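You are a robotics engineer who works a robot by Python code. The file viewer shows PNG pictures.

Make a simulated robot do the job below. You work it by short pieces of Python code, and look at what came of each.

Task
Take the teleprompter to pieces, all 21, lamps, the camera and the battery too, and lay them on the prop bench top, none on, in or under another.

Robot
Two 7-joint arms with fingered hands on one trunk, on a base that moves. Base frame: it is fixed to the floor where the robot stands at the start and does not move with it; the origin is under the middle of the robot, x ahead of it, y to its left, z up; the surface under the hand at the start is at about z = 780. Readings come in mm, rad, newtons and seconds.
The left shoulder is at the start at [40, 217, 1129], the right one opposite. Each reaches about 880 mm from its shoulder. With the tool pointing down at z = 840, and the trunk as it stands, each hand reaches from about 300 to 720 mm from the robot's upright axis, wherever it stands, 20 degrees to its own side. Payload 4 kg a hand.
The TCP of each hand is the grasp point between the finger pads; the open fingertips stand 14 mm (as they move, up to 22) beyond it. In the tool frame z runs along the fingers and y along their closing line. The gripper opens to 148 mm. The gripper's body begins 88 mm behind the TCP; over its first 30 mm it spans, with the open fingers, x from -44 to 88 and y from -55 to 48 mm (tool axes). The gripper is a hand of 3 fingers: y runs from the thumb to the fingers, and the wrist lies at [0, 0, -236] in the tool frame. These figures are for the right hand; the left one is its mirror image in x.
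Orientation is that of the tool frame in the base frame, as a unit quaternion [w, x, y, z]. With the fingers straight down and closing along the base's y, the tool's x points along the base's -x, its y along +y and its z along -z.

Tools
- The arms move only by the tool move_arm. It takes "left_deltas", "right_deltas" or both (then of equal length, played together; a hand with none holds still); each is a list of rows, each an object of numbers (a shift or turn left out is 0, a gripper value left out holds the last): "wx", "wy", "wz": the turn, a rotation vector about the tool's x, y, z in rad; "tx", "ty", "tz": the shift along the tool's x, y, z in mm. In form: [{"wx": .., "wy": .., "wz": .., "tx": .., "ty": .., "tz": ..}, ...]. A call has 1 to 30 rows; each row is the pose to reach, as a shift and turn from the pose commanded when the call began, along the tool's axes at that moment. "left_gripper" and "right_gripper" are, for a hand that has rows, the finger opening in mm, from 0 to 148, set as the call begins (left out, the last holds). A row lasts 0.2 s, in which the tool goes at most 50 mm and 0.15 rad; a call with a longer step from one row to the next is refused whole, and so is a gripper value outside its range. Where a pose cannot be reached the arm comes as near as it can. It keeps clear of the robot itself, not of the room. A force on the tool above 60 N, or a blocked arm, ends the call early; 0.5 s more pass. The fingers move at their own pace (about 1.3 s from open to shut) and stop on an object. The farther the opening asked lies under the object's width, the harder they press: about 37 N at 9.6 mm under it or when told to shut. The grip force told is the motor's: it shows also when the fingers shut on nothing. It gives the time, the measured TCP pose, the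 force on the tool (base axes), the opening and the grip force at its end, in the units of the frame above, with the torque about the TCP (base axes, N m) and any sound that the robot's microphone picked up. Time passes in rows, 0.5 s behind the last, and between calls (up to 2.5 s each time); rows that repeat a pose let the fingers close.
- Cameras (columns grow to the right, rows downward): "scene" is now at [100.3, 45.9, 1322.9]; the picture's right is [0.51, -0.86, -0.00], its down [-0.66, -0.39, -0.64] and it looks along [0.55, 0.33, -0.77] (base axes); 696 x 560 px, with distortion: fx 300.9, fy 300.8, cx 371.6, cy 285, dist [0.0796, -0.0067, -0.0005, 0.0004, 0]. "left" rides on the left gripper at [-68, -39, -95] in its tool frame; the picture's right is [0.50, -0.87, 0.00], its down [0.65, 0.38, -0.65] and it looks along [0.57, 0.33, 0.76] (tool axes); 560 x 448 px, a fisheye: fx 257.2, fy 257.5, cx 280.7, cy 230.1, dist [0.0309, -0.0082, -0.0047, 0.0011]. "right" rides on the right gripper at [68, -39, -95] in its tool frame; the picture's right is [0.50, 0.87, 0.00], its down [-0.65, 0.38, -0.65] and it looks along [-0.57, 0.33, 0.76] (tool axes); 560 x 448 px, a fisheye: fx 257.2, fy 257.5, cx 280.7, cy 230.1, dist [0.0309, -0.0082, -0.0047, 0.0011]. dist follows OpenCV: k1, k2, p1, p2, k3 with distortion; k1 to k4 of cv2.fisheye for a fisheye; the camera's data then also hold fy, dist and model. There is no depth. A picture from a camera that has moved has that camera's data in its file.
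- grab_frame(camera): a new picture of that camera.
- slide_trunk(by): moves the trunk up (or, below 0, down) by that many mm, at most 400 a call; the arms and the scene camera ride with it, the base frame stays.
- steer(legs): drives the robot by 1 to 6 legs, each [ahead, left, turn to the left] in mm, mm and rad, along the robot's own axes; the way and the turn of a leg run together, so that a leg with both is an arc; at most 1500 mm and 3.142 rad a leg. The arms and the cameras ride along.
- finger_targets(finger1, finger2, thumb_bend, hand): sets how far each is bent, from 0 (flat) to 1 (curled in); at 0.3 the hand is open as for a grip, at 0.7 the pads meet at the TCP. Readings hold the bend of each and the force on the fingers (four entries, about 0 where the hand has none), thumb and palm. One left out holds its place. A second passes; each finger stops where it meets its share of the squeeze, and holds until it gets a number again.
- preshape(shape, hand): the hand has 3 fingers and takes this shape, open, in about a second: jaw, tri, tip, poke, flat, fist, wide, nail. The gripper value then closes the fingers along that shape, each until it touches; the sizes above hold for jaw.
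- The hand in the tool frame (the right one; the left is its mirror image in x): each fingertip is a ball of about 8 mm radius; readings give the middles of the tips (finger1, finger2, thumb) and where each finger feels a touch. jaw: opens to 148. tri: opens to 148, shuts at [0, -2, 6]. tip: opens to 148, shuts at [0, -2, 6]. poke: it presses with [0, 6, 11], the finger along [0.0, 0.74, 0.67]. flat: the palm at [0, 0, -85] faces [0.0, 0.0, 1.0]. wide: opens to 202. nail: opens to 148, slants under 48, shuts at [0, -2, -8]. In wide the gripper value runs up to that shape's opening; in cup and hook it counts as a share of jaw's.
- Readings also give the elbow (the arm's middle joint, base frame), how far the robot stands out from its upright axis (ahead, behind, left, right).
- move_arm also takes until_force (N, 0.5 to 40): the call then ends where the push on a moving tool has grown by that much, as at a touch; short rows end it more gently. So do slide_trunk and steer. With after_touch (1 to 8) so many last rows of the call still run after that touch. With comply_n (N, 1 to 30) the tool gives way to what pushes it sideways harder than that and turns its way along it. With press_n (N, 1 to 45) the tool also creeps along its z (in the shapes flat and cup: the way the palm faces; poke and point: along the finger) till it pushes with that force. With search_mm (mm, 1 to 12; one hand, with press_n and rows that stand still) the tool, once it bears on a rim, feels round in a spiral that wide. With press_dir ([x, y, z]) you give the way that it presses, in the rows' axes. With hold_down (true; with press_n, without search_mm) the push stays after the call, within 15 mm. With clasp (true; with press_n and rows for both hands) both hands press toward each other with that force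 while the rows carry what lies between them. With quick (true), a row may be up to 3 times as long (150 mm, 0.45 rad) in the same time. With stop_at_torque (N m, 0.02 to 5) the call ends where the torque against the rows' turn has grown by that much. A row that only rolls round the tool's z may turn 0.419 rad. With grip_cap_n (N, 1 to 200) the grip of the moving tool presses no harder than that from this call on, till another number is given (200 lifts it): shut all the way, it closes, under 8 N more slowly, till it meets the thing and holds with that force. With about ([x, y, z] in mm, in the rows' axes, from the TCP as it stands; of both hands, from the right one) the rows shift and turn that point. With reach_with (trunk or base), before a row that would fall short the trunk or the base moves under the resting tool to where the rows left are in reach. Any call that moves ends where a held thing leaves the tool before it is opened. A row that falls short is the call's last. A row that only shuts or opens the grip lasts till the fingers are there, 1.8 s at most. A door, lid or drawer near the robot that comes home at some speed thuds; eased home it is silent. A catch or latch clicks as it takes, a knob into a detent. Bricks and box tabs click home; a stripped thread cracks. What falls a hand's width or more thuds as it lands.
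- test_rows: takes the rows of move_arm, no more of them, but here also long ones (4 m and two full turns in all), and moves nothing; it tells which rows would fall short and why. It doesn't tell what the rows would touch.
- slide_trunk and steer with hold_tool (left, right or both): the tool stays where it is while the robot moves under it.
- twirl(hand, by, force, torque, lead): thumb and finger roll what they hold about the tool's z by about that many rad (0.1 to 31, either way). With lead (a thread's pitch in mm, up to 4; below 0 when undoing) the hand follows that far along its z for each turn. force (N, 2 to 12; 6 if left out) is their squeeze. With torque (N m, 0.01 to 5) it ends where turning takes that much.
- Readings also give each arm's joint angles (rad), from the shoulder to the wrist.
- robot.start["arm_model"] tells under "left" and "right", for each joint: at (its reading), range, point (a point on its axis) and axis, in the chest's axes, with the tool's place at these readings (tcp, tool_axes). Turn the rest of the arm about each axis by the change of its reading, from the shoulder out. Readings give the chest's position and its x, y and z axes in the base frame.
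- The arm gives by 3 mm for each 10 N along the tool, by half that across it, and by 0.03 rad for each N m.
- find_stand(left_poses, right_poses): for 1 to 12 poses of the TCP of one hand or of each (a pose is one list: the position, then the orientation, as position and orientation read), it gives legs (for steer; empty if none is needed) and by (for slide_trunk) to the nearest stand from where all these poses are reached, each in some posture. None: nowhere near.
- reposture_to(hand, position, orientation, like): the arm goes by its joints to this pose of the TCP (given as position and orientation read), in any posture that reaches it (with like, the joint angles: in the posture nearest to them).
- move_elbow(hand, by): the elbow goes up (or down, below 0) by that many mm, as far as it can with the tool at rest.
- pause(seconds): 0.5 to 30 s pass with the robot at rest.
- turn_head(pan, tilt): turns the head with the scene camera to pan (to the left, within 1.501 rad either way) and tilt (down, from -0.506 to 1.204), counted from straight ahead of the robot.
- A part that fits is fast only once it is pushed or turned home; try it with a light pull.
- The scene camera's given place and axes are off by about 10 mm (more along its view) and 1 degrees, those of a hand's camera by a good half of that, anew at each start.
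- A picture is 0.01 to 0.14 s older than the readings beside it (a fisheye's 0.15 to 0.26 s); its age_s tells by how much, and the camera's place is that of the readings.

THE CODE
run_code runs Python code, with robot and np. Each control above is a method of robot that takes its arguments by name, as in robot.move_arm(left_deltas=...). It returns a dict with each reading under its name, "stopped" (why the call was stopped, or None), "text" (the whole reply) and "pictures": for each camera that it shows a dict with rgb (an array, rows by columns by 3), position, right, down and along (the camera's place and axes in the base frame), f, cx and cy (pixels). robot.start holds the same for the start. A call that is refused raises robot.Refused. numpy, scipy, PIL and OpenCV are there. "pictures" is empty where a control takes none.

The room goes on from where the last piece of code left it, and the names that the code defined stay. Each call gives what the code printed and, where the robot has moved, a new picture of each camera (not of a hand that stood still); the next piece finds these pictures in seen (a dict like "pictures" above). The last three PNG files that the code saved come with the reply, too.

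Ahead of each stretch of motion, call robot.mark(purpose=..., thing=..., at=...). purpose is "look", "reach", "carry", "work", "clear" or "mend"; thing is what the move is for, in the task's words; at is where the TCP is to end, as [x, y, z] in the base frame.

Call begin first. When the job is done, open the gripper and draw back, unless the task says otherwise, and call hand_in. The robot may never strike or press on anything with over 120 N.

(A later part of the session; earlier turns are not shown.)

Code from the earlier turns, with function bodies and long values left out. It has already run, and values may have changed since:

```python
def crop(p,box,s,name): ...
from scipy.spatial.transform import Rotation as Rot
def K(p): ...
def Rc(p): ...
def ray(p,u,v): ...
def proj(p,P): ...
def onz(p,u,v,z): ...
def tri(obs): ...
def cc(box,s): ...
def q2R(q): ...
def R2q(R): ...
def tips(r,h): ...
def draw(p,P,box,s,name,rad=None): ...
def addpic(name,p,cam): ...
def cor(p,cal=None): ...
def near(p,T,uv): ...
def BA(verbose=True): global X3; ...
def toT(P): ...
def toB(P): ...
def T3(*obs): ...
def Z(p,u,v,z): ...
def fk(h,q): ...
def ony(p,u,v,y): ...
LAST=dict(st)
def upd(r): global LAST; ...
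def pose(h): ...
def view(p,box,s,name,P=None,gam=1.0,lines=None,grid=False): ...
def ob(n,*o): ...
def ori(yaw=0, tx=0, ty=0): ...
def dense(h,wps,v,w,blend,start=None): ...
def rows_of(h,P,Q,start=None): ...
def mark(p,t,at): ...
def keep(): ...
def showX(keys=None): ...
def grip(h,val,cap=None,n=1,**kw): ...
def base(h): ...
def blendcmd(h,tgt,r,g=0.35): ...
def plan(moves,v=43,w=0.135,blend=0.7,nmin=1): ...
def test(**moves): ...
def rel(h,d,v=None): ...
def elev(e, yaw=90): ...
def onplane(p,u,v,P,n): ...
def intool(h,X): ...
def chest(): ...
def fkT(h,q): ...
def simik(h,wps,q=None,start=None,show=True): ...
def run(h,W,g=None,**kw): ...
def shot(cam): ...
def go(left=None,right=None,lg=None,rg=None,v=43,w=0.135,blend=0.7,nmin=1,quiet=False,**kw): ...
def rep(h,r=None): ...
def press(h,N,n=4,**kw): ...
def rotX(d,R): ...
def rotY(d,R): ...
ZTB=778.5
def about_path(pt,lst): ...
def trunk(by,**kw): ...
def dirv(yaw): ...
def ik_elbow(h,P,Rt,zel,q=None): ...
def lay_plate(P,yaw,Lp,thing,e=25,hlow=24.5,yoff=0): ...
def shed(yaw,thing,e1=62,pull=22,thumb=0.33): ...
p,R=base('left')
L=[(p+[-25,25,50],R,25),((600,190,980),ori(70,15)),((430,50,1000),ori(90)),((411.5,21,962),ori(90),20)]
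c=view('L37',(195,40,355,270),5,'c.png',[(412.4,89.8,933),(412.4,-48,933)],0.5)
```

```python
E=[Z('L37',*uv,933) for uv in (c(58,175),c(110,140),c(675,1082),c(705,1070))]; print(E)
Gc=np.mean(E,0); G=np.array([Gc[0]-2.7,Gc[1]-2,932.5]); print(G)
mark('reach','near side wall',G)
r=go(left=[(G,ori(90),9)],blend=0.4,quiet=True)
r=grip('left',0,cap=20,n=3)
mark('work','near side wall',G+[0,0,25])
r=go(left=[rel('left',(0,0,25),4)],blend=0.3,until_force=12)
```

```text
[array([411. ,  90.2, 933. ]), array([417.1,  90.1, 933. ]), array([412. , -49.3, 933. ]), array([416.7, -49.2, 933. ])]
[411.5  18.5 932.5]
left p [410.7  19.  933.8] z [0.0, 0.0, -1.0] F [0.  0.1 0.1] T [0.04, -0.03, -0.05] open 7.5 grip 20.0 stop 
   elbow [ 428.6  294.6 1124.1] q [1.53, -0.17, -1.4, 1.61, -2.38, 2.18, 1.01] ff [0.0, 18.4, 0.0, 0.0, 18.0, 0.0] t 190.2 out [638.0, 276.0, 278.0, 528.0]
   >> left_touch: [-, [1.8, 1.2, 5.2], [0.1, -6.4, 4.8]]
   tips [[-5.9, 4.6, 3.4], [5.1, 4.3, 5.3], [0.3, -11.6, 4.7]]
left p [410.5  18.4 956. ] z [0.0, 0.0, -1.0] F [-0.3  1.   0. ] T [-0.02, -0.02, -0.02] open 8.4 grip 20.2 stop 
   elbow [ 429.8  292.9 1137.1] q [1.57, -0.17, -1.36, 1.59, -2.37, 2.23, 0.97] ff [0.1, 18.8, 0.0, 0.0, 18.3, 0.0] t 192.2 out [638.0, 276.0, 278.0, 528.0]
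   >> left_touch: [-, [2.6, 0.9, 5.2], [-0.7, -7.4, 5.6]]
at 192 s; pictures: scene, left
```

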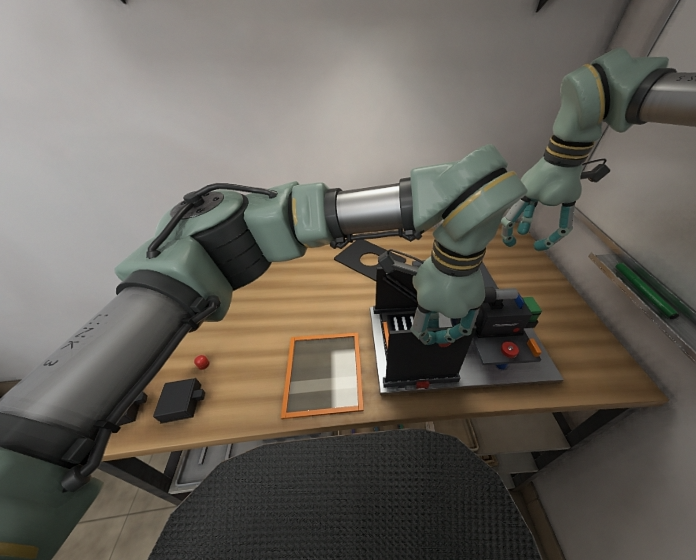

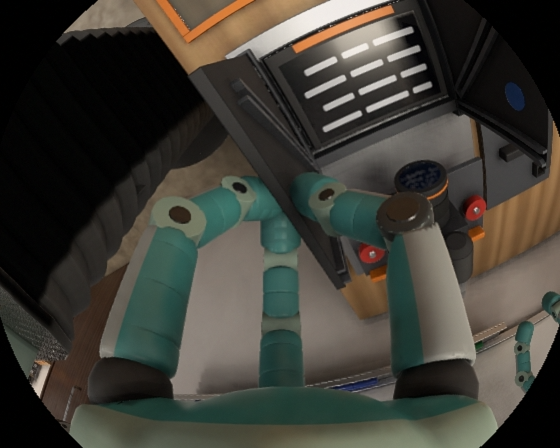

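```python
keep()
def carry_plate(P,yaw,Lp,via,e=25):
    P=np.array([P[0],P[1],0.]); d=dirv(yaw); E=elev(e,yaw); hc=Lp*np.sin(np.radians(e)); back=np.sqrt(Lp**2-24.5**2)-Lp*np.cos(np.radians(e))
    return via+[(P+d*(back-10)+[0,0,ZTB+hc+70],elev(e+3,yaw)),(P+d*back+[0,0,ZTB+hc+12],E,22)]
for P,yaw in (((755,357),52),((755,546),58),((755,546),54)):
    L=carry_plate(P,yaw,141,[((412,90,990),ori(88,2),25),((500,300,1010),ori(70,25))])
    simik('left',L+[((*P,803),elev(25,yaw))])
    d=dirv(yaw); simik('left',L+[((*P,803),elev(25,yaw)),(np.array([*P,797])-d*20,elev(63,yaw))])
```

```text
pics 38 ['scene', 'right', 'left']
err 0.0 q [0.86, 0.62, -0.96, 1.18, -1.67, 0.49, -0.78] margin [1.32, 0.24, 1.2, 0.3, 0.38, 0.59, 2.04] elbow [324.3 575.2 943.9] minY 291 minZ 944
err 0.0 q [1.28, 0.52, -1.39, 1.0, -2.02, 1.17, -0.54] margin [1.32, 0.24, 1.17, 0.3, 0.38, 0.59, 2.04] elbow [ 396.9  536.1 1043.6] minY 291 minZ 957
err 0.0 q [0.84, 0.73, -0.72, 0.83, -1.3, 0.79, -1.45] margin [1.32, 0.24, 1.2, 0.29, 0.43, 0.59, 1.55] elbow [304.6 610.8 959.3] minY 291 minZ 959
err 0.0 q [1.27, 0.66, -1.31, 0.66, -1.82, 1.23, -1.0] margin [1.32, 0.24, 1.2, 0.29, 0.43, 0.59, 1.66] elbow [ 373.2  581.3 1051.2] minY 291 minZ 970
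err 0.0 q [0.89, 0.7, -0.73, 0.69, -1.28, 0.94, -1.63] margin [1.32, 0.24, 1.2, 0.29, 0.44, 0.59, 1.37] elbow [319.7 600.6 967. ] minY 291 minZ 967
err 0.0 q [1.29, 0.62, -1.3, 0.55, -1.79, 1.28, -1.17] margin [1.32, 0.24, 1.2, 0.29, 0.44, 0.59, 1.48] elbow [ 381.4  569.1 1052.6] minY 291 minZ 976
at 192 s; pictures: none, as the robot has not moved
```

```python
L=carry_plate((755,357),52,141,[((412,90,990),ori(88,2),25),((500,300,1010),ori(70,25))])
mark('carry','near side wall',(755,357,803))
r=run('left',L,v=38)
r=lay_plate((755,357),52,141,'near side wall')
```

```text
20 rows: ['every row is in reach']
left p [765.3 351.1 849.2] z [0.72, -0.56, -0.42] F [-0.3  0.9 -1.6] T [0.07, 0.07, -0.01] open 8.2 grip 20.0 stop 
   elbow [334.  591.  970.2] q [0.96, 0.66, -1.02, 1.28, -1.83, 0.52, -0.53] ff [0.0, 0.0, 0.0, 0.1, 17.3, 0.1] t 197.3 out [751.0, 276.0, 500.0, 525.0]
   >> left_touch: [-, -, [-0.4, -6.6, 4.5]]
err 0.0 q [0.87, 0.63, -0.99, 1.2, -1.69, 0.48, -0.74] margin [2.0, 1.03, 1.54, 1.16, 1.05, 2.34, 2.26] elbow [325.8 579.6 943.8] minY 580 minZ 944
9 rows: ['every row is in reach']
left p [754.9 359.2 803.3] z [0.71, -0.56, -0.42] F [ 1.  -0.2  0.4] T [-0.05, -0.06, -0.01] open 7.4 grip 10.4 stop 
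   elbow [322.4 580.9 946.8] q [0.87, 0.64, -0.99, 1.22, -1.7, 0.47, -0.71] ff [0.1, 12.3, 0.1, 0.1, 11.5, 0.0] t 199.6 out [741.0, 276.0, 494.0, 525.0]
   >> left_touch: [-, [2.7, 3.7, 4.7], [-0.1, -6.1, 6.2]]
at 200 s; pictures: scene, left
```

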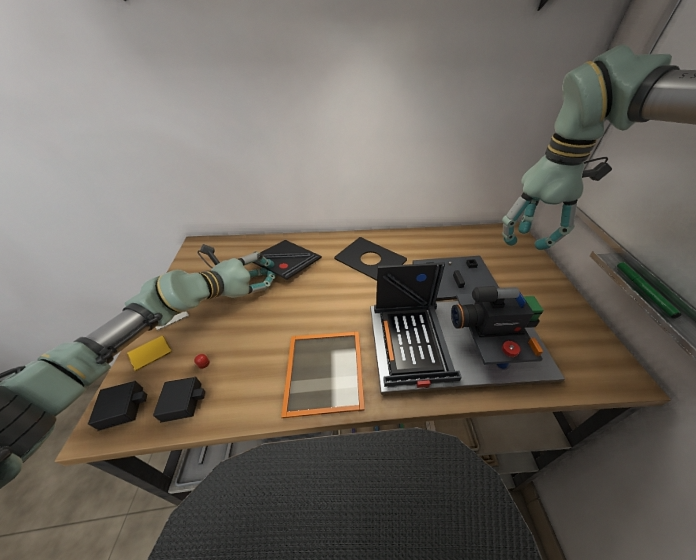

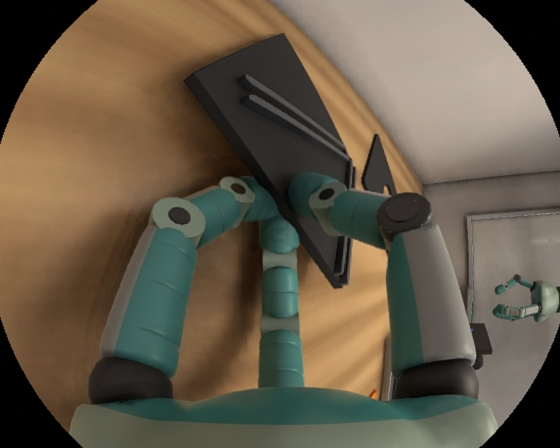

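```python
keep()
r=shed(52,'near side wall',e1=63)
p,R=base('left')
RW=ori(90,0,8)
L=[(p+[-25,20,50],R,25),((630,220,985),ori(75,8,6)),((592,55,995),RW),((591,30,962),RW,20)]
simik('left',L+[((591,26,932),RW),((591,26,965),RW)])
r=test(left=L+[((591,26,932),RW),((591,26,965),RW)])
if 'every row' in r['text']:
    mark('reach','far side wall',L[-1][0]); r=go(left=L,lg=30)
```

```text
pics 39 ['scene', 'right', 'left']
err 0.0 q [1.3, 0.51, -1.41, 1.0, -2.01, 1.17, -0.53] margin [1.67, 0.91, 1.15, 0.96, 0.86, 1.69, 2.27] elbow [ 399.7  536.5 1044.9] minY 535 minZ 944
9 rows: ['every row is in reach']
[[-6.7, 6.2, 5.5], [6.9, 6.1, 5.7], [-0.4, -78.2, 6.0]]
left p [742.8 367.3 797.1] z [0.36, -0.28, -0.89] F [-0.1 -0.6 -0.5] T [-0.03, -0.01, 0.01] open 72.8 grip 0.0 stop 
   elbow [ 395.1  541.5 1043.9] q [1.3, 0.52, -1.42, 1.03, -2.02, 1.17, -0.5] ff [0.1, 0.0, 0.0, 0.0, 0.0, 0.0] t 204.4 out [780.0, 276.0, 445.0, 526.0]
err 0.0 q [1.67, -0.19, -1.5, 0.85, -2.07, 1.89, 0.45] margin [1.25, 0.21, 1.05, 0.81, 0.75, 0.94, 2.47] elbow [ 427.4  283.2 1167.8] minY 283 minZ 1045
18 rows: ['every row is in reach']
left p [590.5  30.5 960.6] z [0.01, -0.14, -0.99] F [0.1 0.4 1.1] T [-0.0, -0.01, -0.02] open 30.8 grip 0.0 stop 
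   elbow [ 427.5  300.7 1170.7] q [1.68, -0.16, -1.52, 0.92, -2.04, 1.86, 0.5] ff [0.0, 0.0, 0.0, 0.0, 0.0, 0.1] t 208.8 out [638.0, 276.0, 278.0, 527.0]
at 209 s; pictures: scene, left
```

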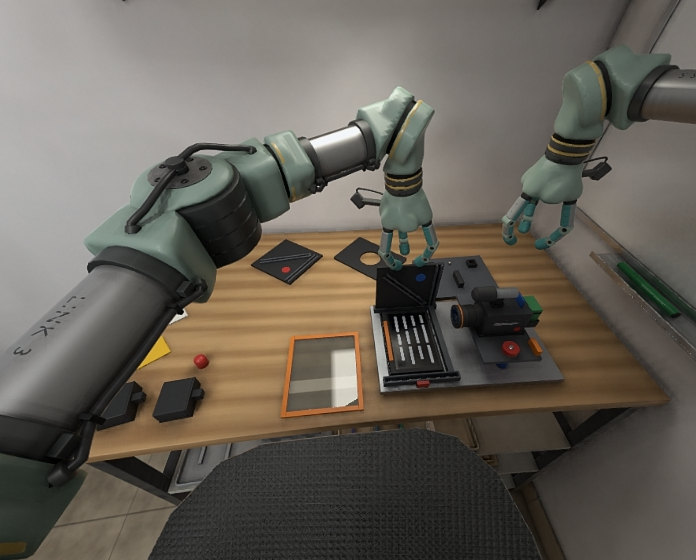

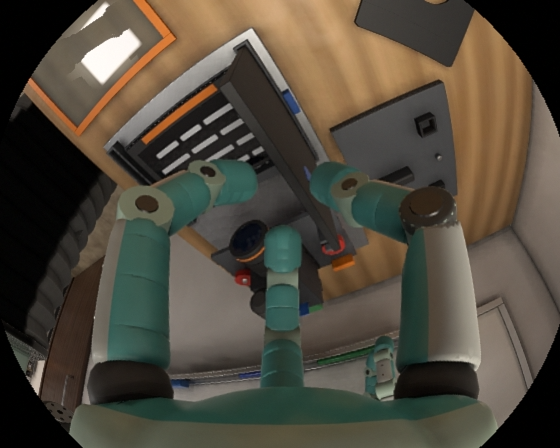

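```python
keep()
print([Z('S40',*uv,784) for uv in [(251,264),(286,240),(322,256),(290,284)]])
c=view('L40',(195,30,365,270),5,'c.png',[(594,89.9,933),(594,-48,933)],0.5)
```

```text
pics 40 ['scene', 'right', 'left']
[array([798.8, 411.3, 784. ]), array([901.9, 327.2, 784. ]), array([818.4, 219. , 784. ]), array([711.5, 300. , 784. ])]
at 209 s; pictures: c.png
```

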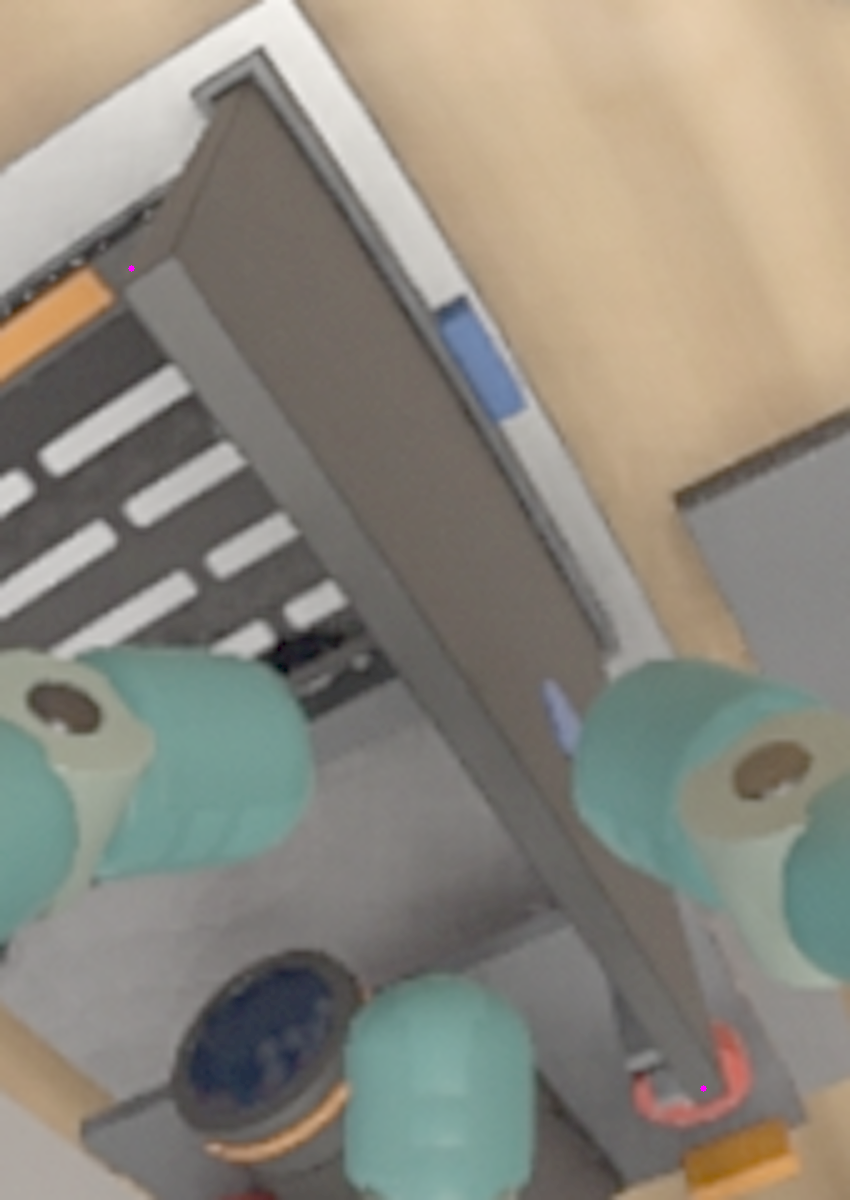

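```python
E=[Z('L40',*uv,933) for uv in (c(127,288),c(177,256),c(695,1100),c(722,1088))]; print(E)
Gc=np.mean(E,0); G=np.array([Gc[0]-2.5,23,932]); print(G)
mark('reach','far side wall',G)
r=go(left=[(G,RW,9)],blend=0.4,quiet=True)
r=grip('left',0,cap=20,n=3)
mark('work','far side wall',G+[0,0,25])
r=go(left=[rel('left',(0,0,25),4)],blend=0.3,until_force=12)
```

```text
[array([592.6,  88.5, 933. ]), array([598. ,  88.5, 933. ]), array([591.8, -50.1, 933. ]), array([596.5, -49.8, 933. ])]
[592.2  23.  932. ]
left p [591.6  24.  932.6] z [0.0, -0.14, -0.99] F [ 0.  -0.1 -0. ] T [-0.01, -0.06, -0.01] open 5.9 grip 20.2 stop 
   elbow [ 426.8  287.3 1153.8] q [1.63, -0.18, -1.53, 0.88, -2.05, 1.82, 0.51] ff [17.3, 17.8, 0.0, 0.0, 18.6, 0.1] t 212.3 out [638.0, 276.0, 279.0, 527.0]
   >> left_touch: [[-3.4, 1.4, 3.4], [2.4, 1.9, 5.1], [-0.7, -7.0, 4.9]]
   tips [[-6.1, 4.6, 3.7], [4.6, 4.6, 5.2], [-0.3, -11.1, 4.6]]
left p [591.8  23.5 956.6] z [0.0, -0.14, -0.99] F [ 0.5 -0.1 -1.5] T [0.02, 0.02, 0.02] open 5.8 grip 19.7 stop 
   elbow [ 424.2  286.4 1168.8] q [1.68, -0.19, -1.53, 0.87, -2.03, 1.86, 0.48] ff [17.2, 18.9, 0.0, 0.1, 20.1, 0.0] t 214.3 out [638.0, 276.0, 279.0, 527.0]
   >> left_touch: [[-3.2, 2.0, 5.3], [2.5, 1.6, 5.1], [0.0, -7.6, 5.4]]
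at 214 s; pictures: scene, left
```

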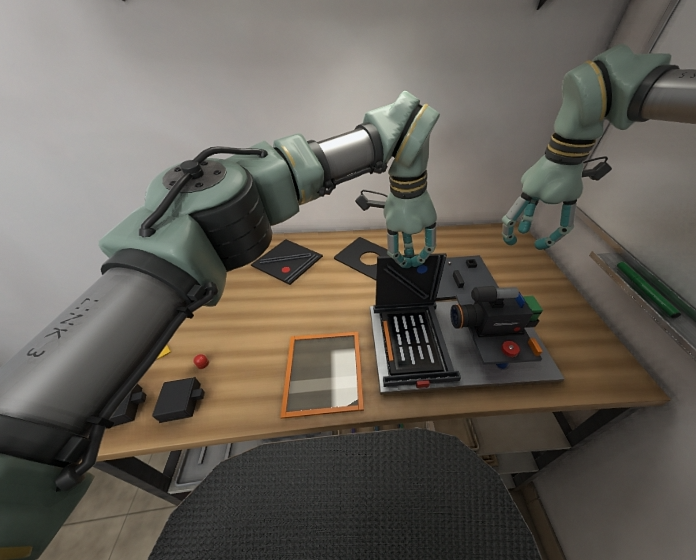

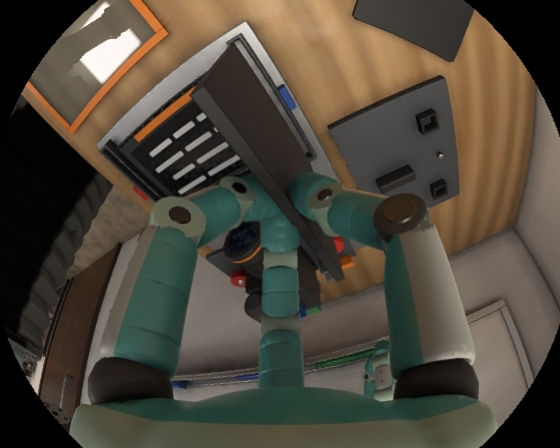

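```python
keep()
Ry8=Rot.from_euler('y',8,degrees=True).as_matrix()
P=np.array([750,545,0.]); yaw=63; d=dirv(yaw); E=elev(25,yaw)@Ry8; Lp=141; hc=Lp*np.sin(np.radians(25)); hl=27.5; back=np.sqrt(Lp**2-hl**2)-Lp*np.cos(np.radians(25))
L1=[((592,90,985),ori(88,2,8),25),((620,330,1000),ori(72,25,8)),(P+d*(back-10)+[0,0,ZTB+hc+70],elev(28,yaw)@Ry8),(P+d*back+[0,0,ZTB+hc+12],E,22)]
L2=[(P+d*back+[0,0,ZTB+hc+3],E,12),(P+d*back*.4+[0,0,ZTB+(hc+hl)/2],E,7),(P+[0,0,ZTB+hl],E,7)]
simik('left',L1+L2); r=test(left=L1+L2); assert 'every row' in r['text']
mark('carry','far side wall',L2[-1][0])
r=go(left=L1,v=38)
r=go(left=L2,blend=0.4,grip_cap_n=10)
```

```text
pics 41 ['scene', 'right', 'left']
err 0.0 q [0.9, 0.74, -0.83, 0.76, -1.17, 0.87, -1.53] margin [1.26, 0.21, 1.04, 0.72, 0.75, 1.0, 1.47] elbow [311.1 611.7 969.8] minY 279 minZ 970
26 rows: ['every row is in reach']
left p [758.6 541.  848.6] z [0.74, -0.53, -0.42] F [-0.4 -0.5 -0.7] T [0.03, 0.09, -0.02] open 5.9 grip 19.8 stop 
   elbow [304.8 630.2 988.9] q [0.94, 0.8, -0.84, 0.91, -1.26, 0.83, -1.32] ff [0.1, 0.0, 0.0, 0.0, 17.9, 0.1] t 220.1 out [745.0, 276.0, 558.0, 525.0]
   >> left_touch: [-, -, [-0.1, -7.2, 5.2]]
left p [751.2 543.6 806.3] z [0.74, -0.53, -0.41] F [-0.7  0.1  0.7] T [-0.03, -0.06, 0.02] open 5.8 grip 10.2 stop 
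   elbow [304.3 615.6 969. ] q [0.87, 0.75, -0.78, 0.81, -1.21, 0.85, -1.49] ff [0.0, 12.8, 0.0, 0.0, 12.3, 0.1] t 222.1 out [737.0, 276.0, 562.0, 525.0]
   >> left_touch: [-, [2.7, 2.9, 4.9], [-0.3, -6.8, 7.3]]
at 222 s; pictures: scene, left
```

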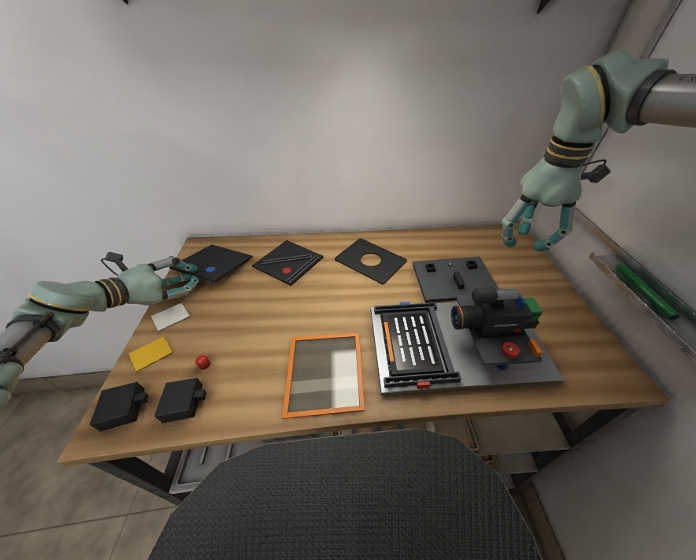

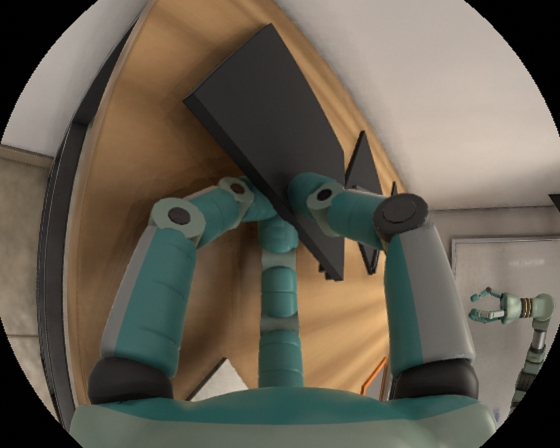

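```python
keep()
r=shed(61,'far side wall',e1=61)
a=view('S42',(368,295,468,395),12,'a.png',None,0.6)
b=view('L27',(245,0,385,150),8,'b.png',None,0.55)
c=view('L41',(90,15,290,215),6,'c.png',None,0.55)
```

```text
pics 42 ['scene', 'right', 'left']
err 0.0 q [1.28, 0.73, -1.39, 0.82, -1.78, 1.12, -0.81] margin [1.69, 1.12, 1.17, 0.74, 1.08, 1.74, 1.5] elbow [ 360.   604.1 1053.7] minY 602 minZ 967
9 rows: ['every row is in reach']
[[-7.4, 5.9, 5.4], [7.0, 5.4, 5.6], [0.4, -50.0, 11.4]]
left p [735.  551.2 797.9] z [0.42, -0.24, -0.88] F [ 0.1 -0.3  0.5] T [0.0, -0.02, 0.01] open 73.6 grip 0.0 stop 
   elbow [ 356.1  610.3 1058. ] q [1.29, 0.74, -1.4, 0.85, -1.79, 1.12, -0.79] ff [0.0, 0.0, 0.0, 0.1, 0.0, 0.0] t 226.1 out [779.0, 276.0, 513.0, 526.0]
at 226 s; pictures: scene, left, a.png, b.png, c.png
```

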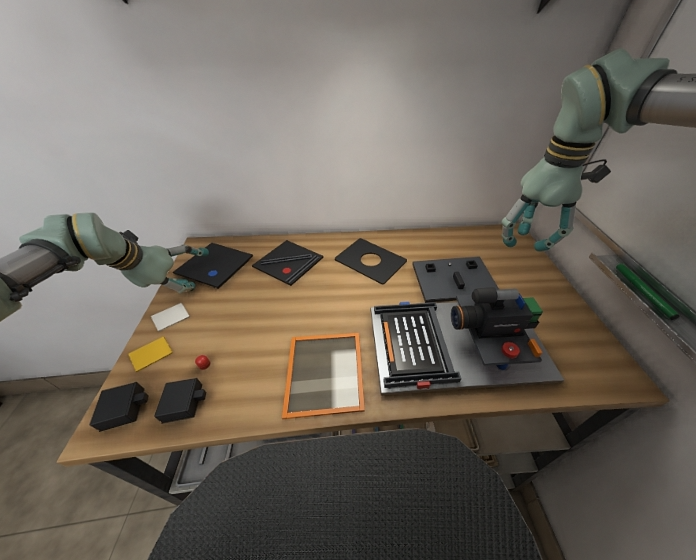

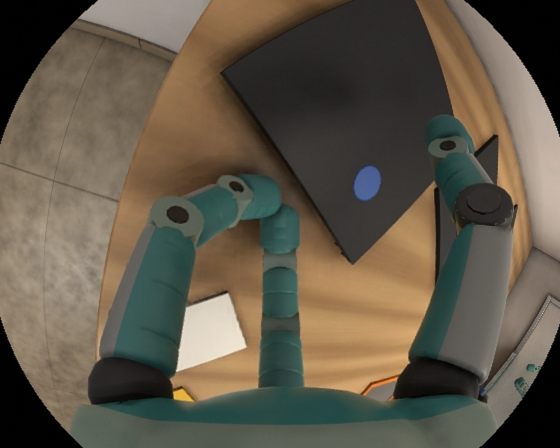

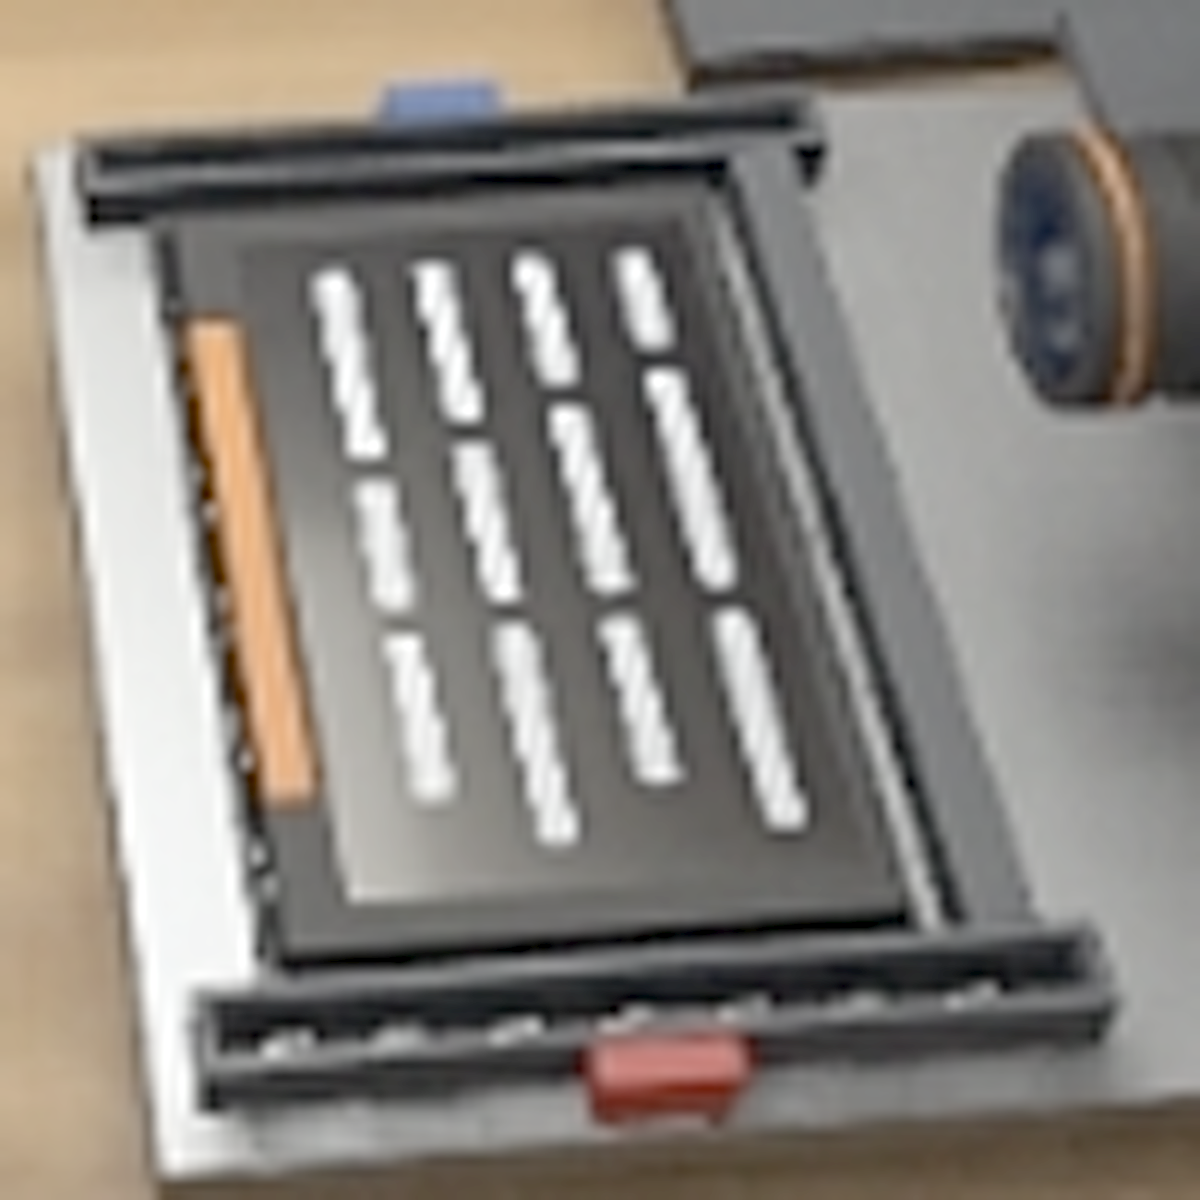

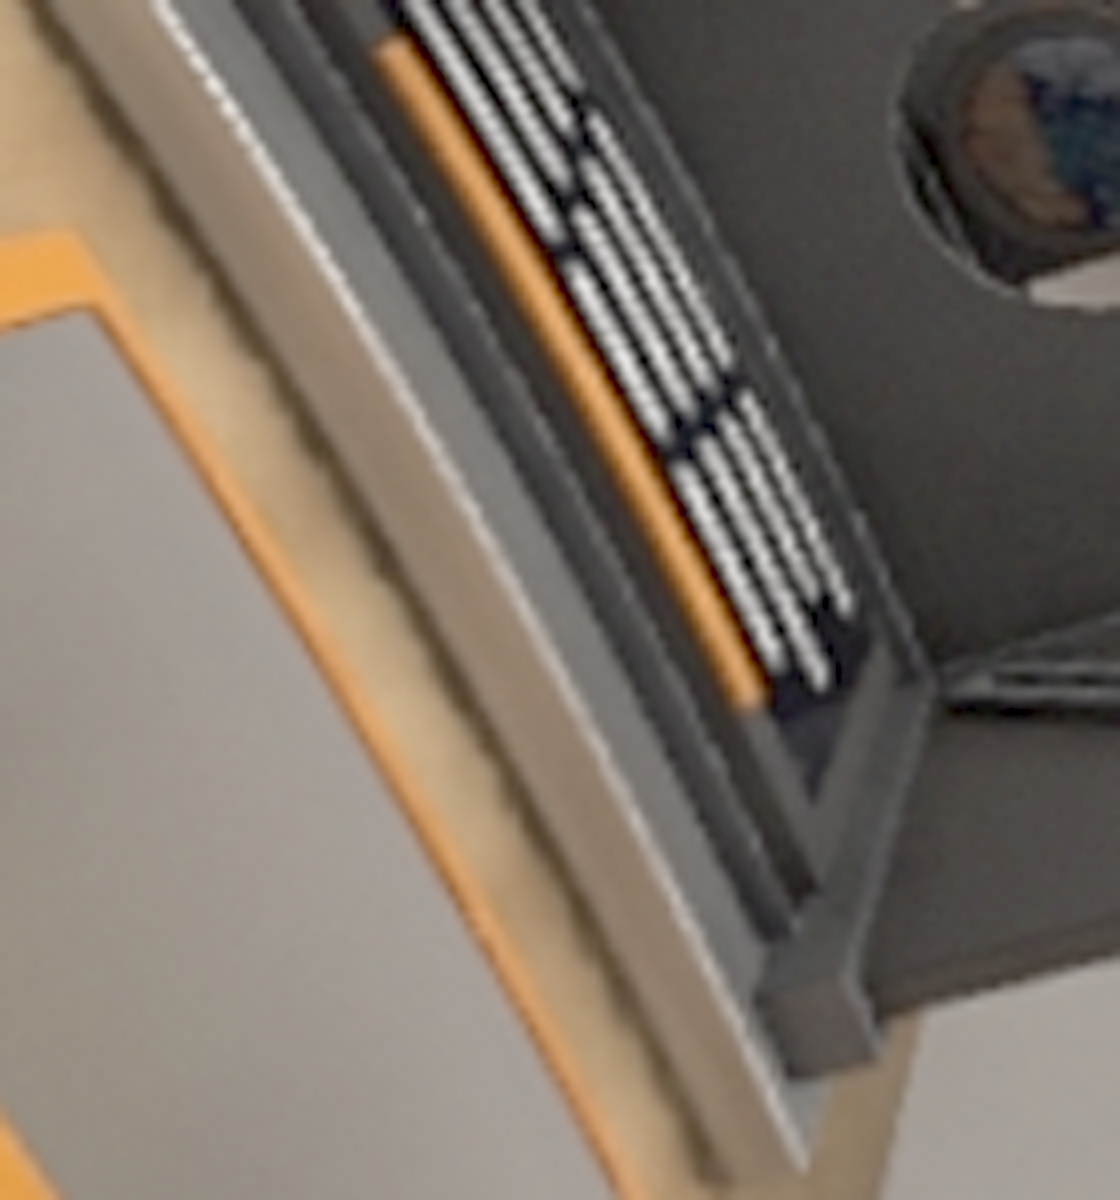

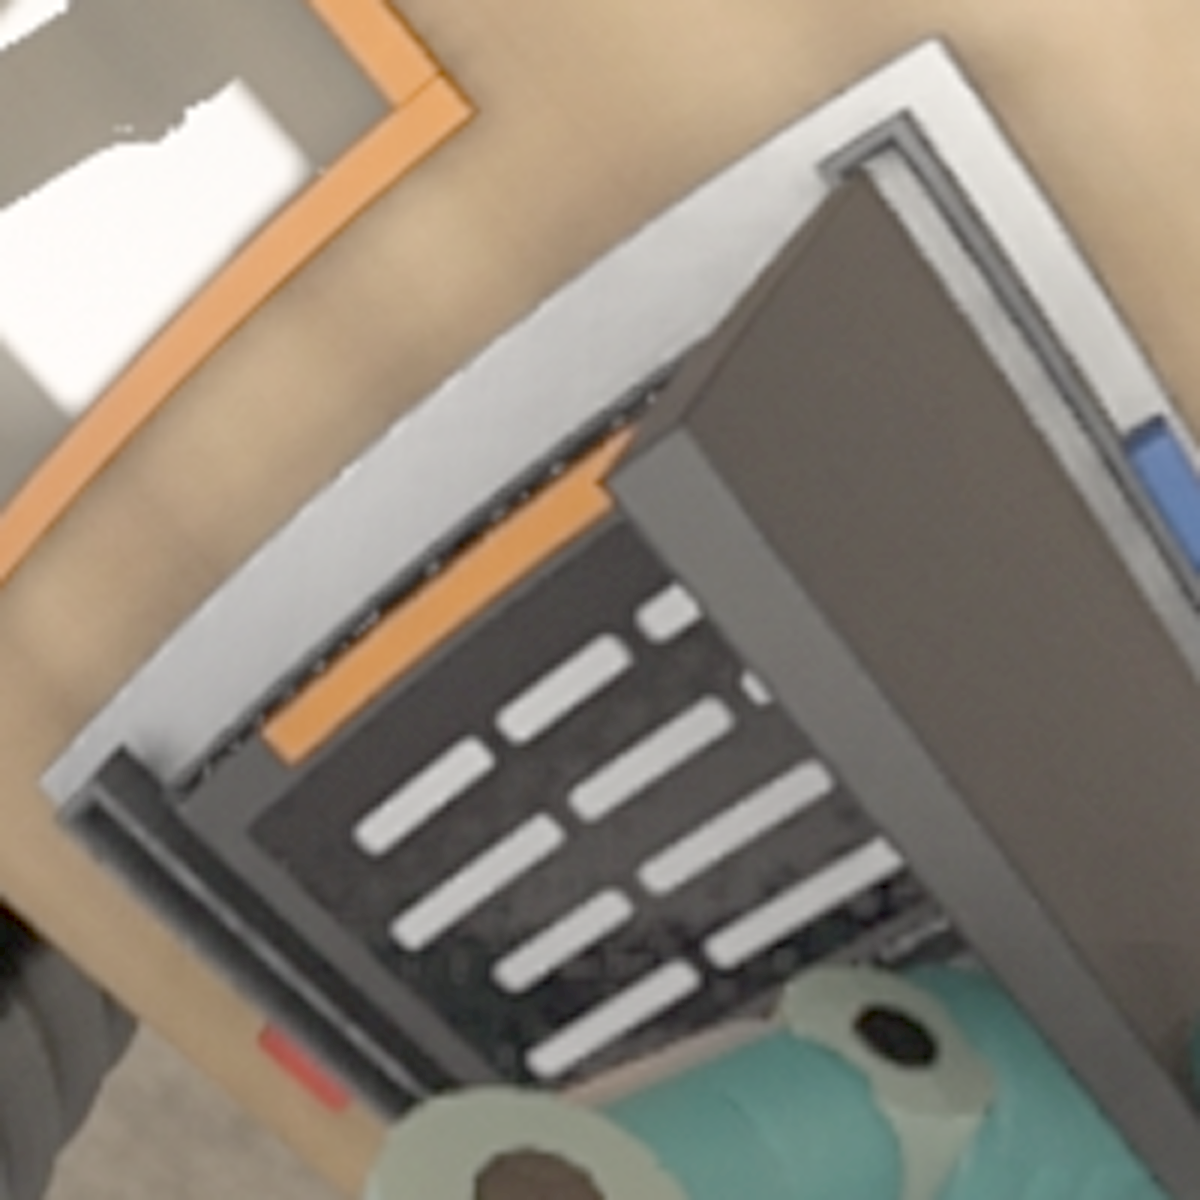

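```python
keep()
print('P1',[Z('S43',*uv,788) for uv in [(173,271),(212,243),(252,254),(218,286)]])
a37=cc((225,0),5); c24=cc((115,0),7); c30=cc((150,0),6)
print('tab front near',T3(('S42',*a(285,950)),('L37',*a37(207,310)),('L27',*b(818,888))))
print('tab front far',T3(('S42',*a(175,225)),('L24',*c24(358,722))))
print('tab rear near',T3(('S42',*a(905,905)),('L37',*a37(452,742))))
print('screen front near',T3(('S42',*a(350,903)),('L37',*a37(275,340)),('L27',*b(812,800)),('L41',*c(248,828))))
print('screen rear near',T3(('L37',*a37(483,708)),('L27',*b(876,622))))
print('stripe near front',T3(('S42',*a(268,808)),('L37',*a37(338,238)),('L27',*b(740,712)),('L41',*c(260,733))))
print('rim front near',T3(('L37',*a37(187,303)),('L27',*b(795,925))))
print('sill front near',T3(('S42',*a(965,920)),('L37',*a37(458,785))))
print('sill front far',T3(('S42',*a(735,165)),('L37',*a37(1125,497))))
print('base front near',T3(('S42',*a(165,1168)),('L37',*a37(17,287)),('L27',*b(805,1165)),('L41',*c(40,780))))
print('slot near front',T3(('S42',*a(195,992)),('L37',*a37(135,252)),('L27',*b(850,975))))
for z in (803,806): print(z,[Z('L37',*a37(*uv),z) for uv in [(770,598),(776,610),(785,628),(808,680)]])
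d=view('L37',(340,90,420,160),14,'a.png',None,0.5)
d=view('R32',(262,180,352,255),12,'b.png',None,0.5)
d=view('L32',(170,20,340,200),6,'c.png',None,0.5)
```

```text
pics 43 ['scene', 'right', 'left']
P1 [array([784.2, 603.1, 788. ]), array([899.9, 537.3, 788. ]), array([841.5, 417.1, 788. ]), array([718.7, 478.6, 788. ])]
tab front near (array([427. ,  77.8, 803.7]), [1.1, 1.0, 0.2])
tab front far (array([583.3,  76.1, 800.1]), [0.8, 0.8])
tab rear near (array([425.9, -24.9, 804.2]), [0.2, 0.2])
screen front near (array([434.4,  65.5, 805.3]), [1.8, 0.6, 1.3, 2.1])
screen rear near (array([436. , -20.9, 805.3]), [0.8, 0.8])
stripe near front (array([453. ,  77. , 805.4]), [1.4, 1.6, 1.6, 2.8])
rim front near (array([423.9,  79.9, 799.2]), [0.3, 0.3])
sill front near (array([422.6, -34.3, 804.2]), [0.5, 0.5])
sill front far (array([589.4, -36.9, 799.4]), [0.2, 0.2])
base front near (array([396.9, 101. , 793.8]), [1.3, 1.0, 1.0, 2.0])
slot near front (array([420.4,  94.1, 807.1]), [1.4, 1.8, 1.0])
803 [array([500.4, -26. , 803. ]), array([500.7, -29. , 803. ]), array([501.1, -33.7, 803. ]), array([502. , -47.1, 803. ])]
806 [array([499.8, -24.7, 806. ]), array([500.1, -27.7, 806. ]), array([500.5, -32.3, 806. ]), array([501.4, -45.6, 806. ])]
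at 226 s; pictures: a.png, b.png, c.png
```

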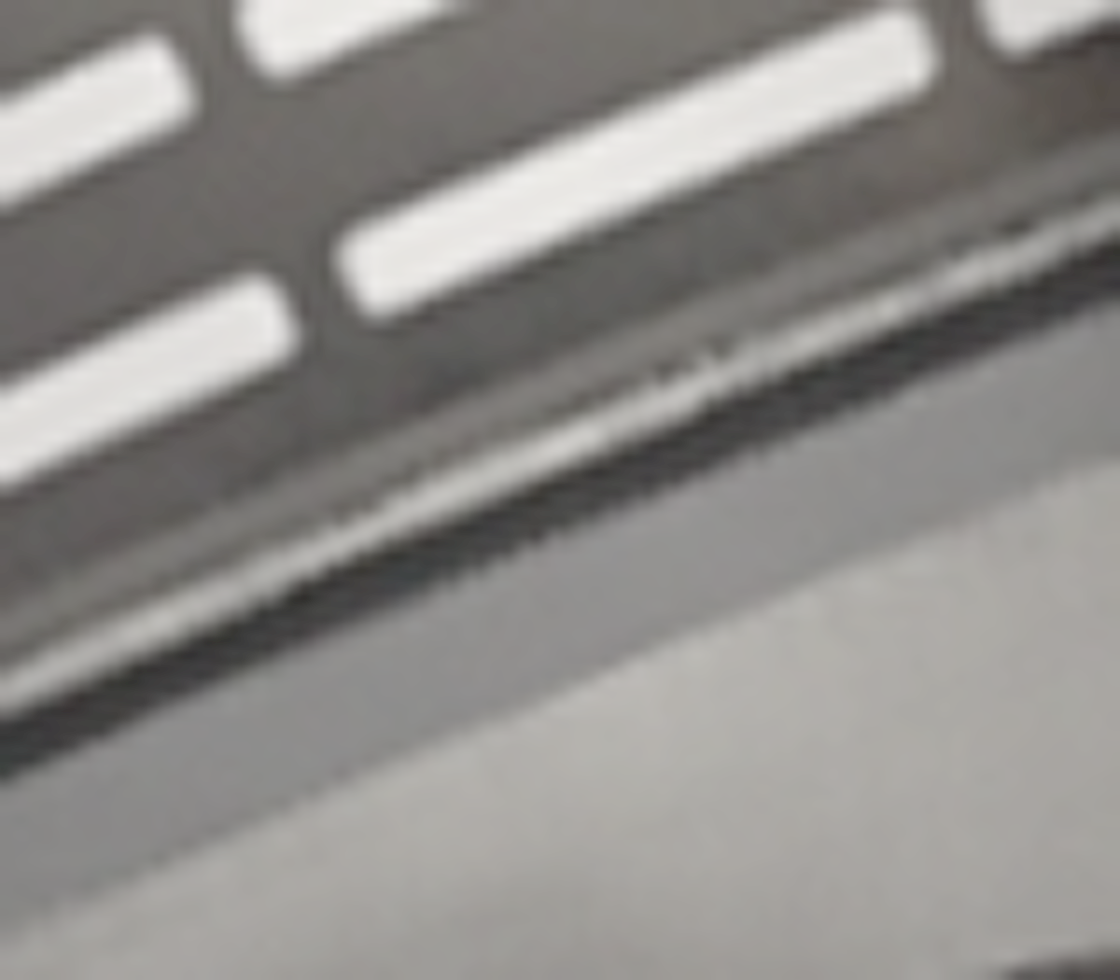

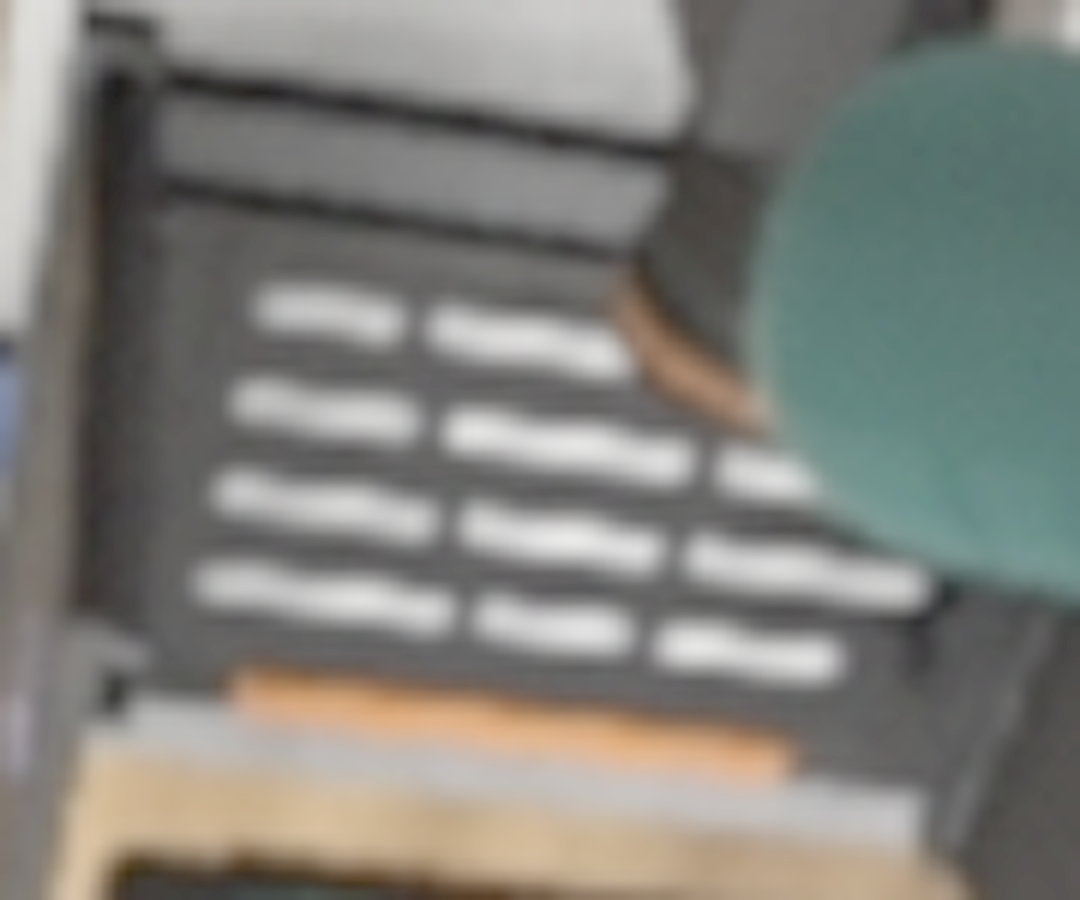

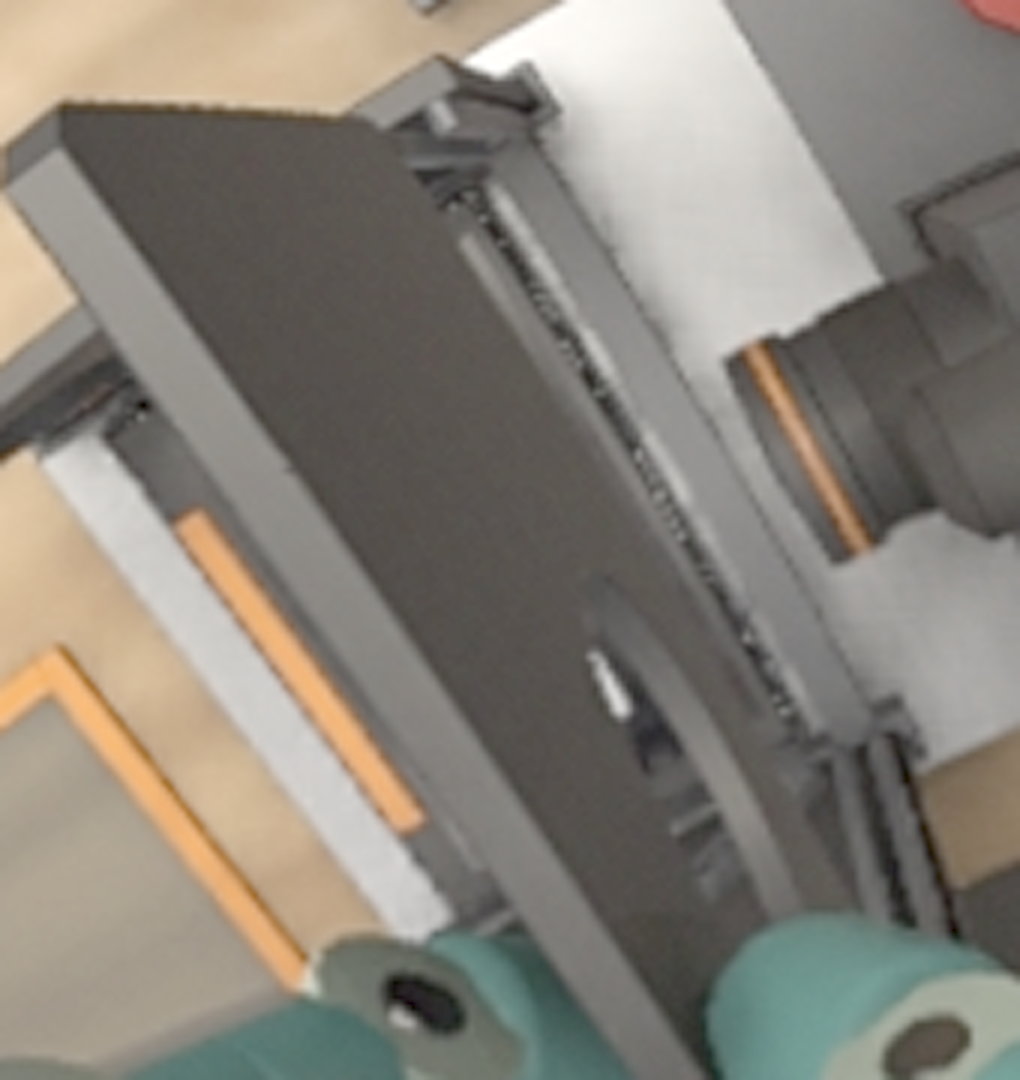

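```python
def sim_shift(h,dy,wps,dx=0):
    p,R=base(h)
    W=[(np.array(w[0],float)-[dx,dy,0],w[1]) for w in wps]
    q=np.array(LAST[h+'_joint angles']); s=(p,R); out=[]
    for w in W:
        q,e,m,el=simik(h,[w],q=q,start=s,show=False); s=w
        print('  ',w[0]+[dx,dy,0],'err %.0f'%e,'elbow',el[-1]+[dx,dy,0],'q',np.round(q,2).tolist())
for dy in (50,80):
    print(dy)
    sim_shift('right',dy,[((500,-128,940),ori(90)),((655,40,820),ori(90)),((503,-178,916),ori(0)),((503,-206,900),ori(0)),((503,-148,880),ori(90)),((460,350,830),ori(180)),((435,-149,860),ori(90)),((500,-295,800),ori(0)),((420,-295,800),ori(0)),((630,200,810),ori(90))])
    sim_shift('left',dy,[((480,200,950),ori(0)),((504,44,812),ori(0)),((635,400,800),ori(90)),((503,-70,905),ori(0,45))])
```

```text
50
   [ 500. -128.  940.] err 0 elbow [ 277.3 -286.4 1233.6] q [2.11, 0.97, -2.21, 1.82, -1.79, 1.59, 0.25]
   [655.  40. 820.] err 0 elbow [ 428.   -95.4 1146.1] q [1.65, 0.34, -2.07, 1.06, -1.67, 1.43, 0.24]
   [ 503. -178.  916.] err 0 elbow [ 260.3 -305.8 1204.7] q [2.03, 1.06, -2.16, 1.74, -1.87, 1.62, 1.68]
   [ 503. -206.  900.] err 0 elbow [ 251.8 -312.9 1195.1] q [2.0, 1.1, -2.18, 1.69, -1.88, 1.6, 1.61]
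   [ 503. -148.  880.] err 0 elbow [ 281.2 -292.1 1205.5] q [2.0, 0.99, -2.25, 1.79, -1.82, 1.45, 0.27]
   [460. 350. 830.] err 0 elbow [ 426.7   95.3 1175.3] q [1.73, -0.19, -2.0, 1.46, -1.72, 1.35, -0.4]
   [ 435. -149.  860.] err 0 elbow [ 237.1 -321.4 1191.4] q [2.04, 1.14, -2.3, 2.05, -1.95, 1.44, 0.42]
   [ 500. -295.  800.] err 0 elbow [ 245.5 -322.1 1147.6] q [1.76, 1.15, -2.2, 1.43, -1.8, 1.35, 1.41]
   [ 420. -295.  800.] err 0 elbow [ 167.8 -352.5 1141.1] q [1.87, 1.38, -2.25, 1.74, -1.98, 1.4, 1.51]
   [630. 200. 810.] err 0 elbow [ 441.2   14.8 1135.5] q [1.62, 0.03, -2.05, 0.99, -1.67, 1.43, 0.47]
   [480. 200. 950.] err 0 elbow [ 434.2  475.  1204.6] q [1.78, 0.2, -1.67, 1.72, -1.94, 1.79, -0.62]
   [504.  44. 812.] err 0 elbow [ 418.1  304.2 1102.7] q [1.5, -0.28, -1.78, 1.07, -2.03, 1.64, -0.7]
   [635. 400. 800.] err 0 elbow [ 416.1  566.2 1086.1] q [1.44, 0.45, -1.66, 1.2, -2.13, 1.67, 0.25]
   [503. -70. 905.] err 0 elbow [ 427.6  365.  1051.7] q [1.33, -0.11, -1.43, 1.32, -1.97, 1.05, -0.5]
80
   [ 500. -128.  940.] err 0 elbow [ 263.7 -266.7 1229.8] q [2.13, 1.01, -2.24, 1.78, -1.8, 1.61, 0.16]
   [655.  40. 820.] err 0 elbow [ 422.2  -84.2 1147.4] q [1.66, 0.39, -2.08, 1.07, -1.67, 1.42, 0.19]
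   [ 503. -178.  916.] err 0 elbow [ 249.  -282.9 1202.3] q [2.04, 1.1, -2.18, 1.69, -1.87, 1.63, 1.58]
   [ 503. -206.  900.] err 0 elbow [ 242.3 -288.4 1193. ] q [2.02, 1.13, -2.2, 1.63, -1.87, 1.6, 1.51]
   [ 503. -148.  880.] err 0 elbow [ 268.  -271.6 1202.5] q [2.01, 1.04, -2.27, 1.74, -1.82, 1.46, 0.17]
   [460. 350. 830.] err 0 elbow [ 432.4   96.9 1180.6] q [1.74, -0.11, -2.01, 1.56, -1.75, 1.32, -0.36]
   [ 435. -149.  860.] err 0 elbow [ 218.8 -300.8 1186.5] q [2.06, 1.2, -2.33, 2.0, -1.95, 1.46, 0.3]
   [ 500. -295.  800.] err 0 elbow [ 243.6 -293.1 1146.6] q [1.76, 1.15, -2.21, 1.34, -1.75, 1.34, 1.3]
   [ 420. -295.  800.] err 0 elbow [ 162.7 -323.8 1140.5] q [1.88, 1.39, -2.27, 1.65, -1.94, 1.4, 1.4]
   [630. 200. 810.] err 0 elbow [ 441.    17.7 1141. ] q [1.63, 0.11, -2.06, 1.06, -1.67, 1.41, 0.48]
   [480. 200. 950.] err 0 elbow [ 436.3  475.4 1204.5] q [1.78, 0.11, -1.67, 1.65, -1.93, 1.79, -0.61]
   [504.  44. 812.] err 0 elbow [ 399.6  303.  1068.8] q [1.38, -0.37, -1.57, 0.91, -2.34, 1.83, -0.85]
   [635. 400. 800.] err 0 elbow [ 414.6  571.7 1037.8] q [1.27, 0.38, -1.31, 1.18, -2.51, 1.95, 0.13]
   [503. -70. 905.] err 0 elbow [ 403.   350.3 1010.4] q [1.18, -0.24, -1.18, 1.2, -2.26, 1.29, -0.66]
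at 226 s; pictures: none, as the robot has not moved
```

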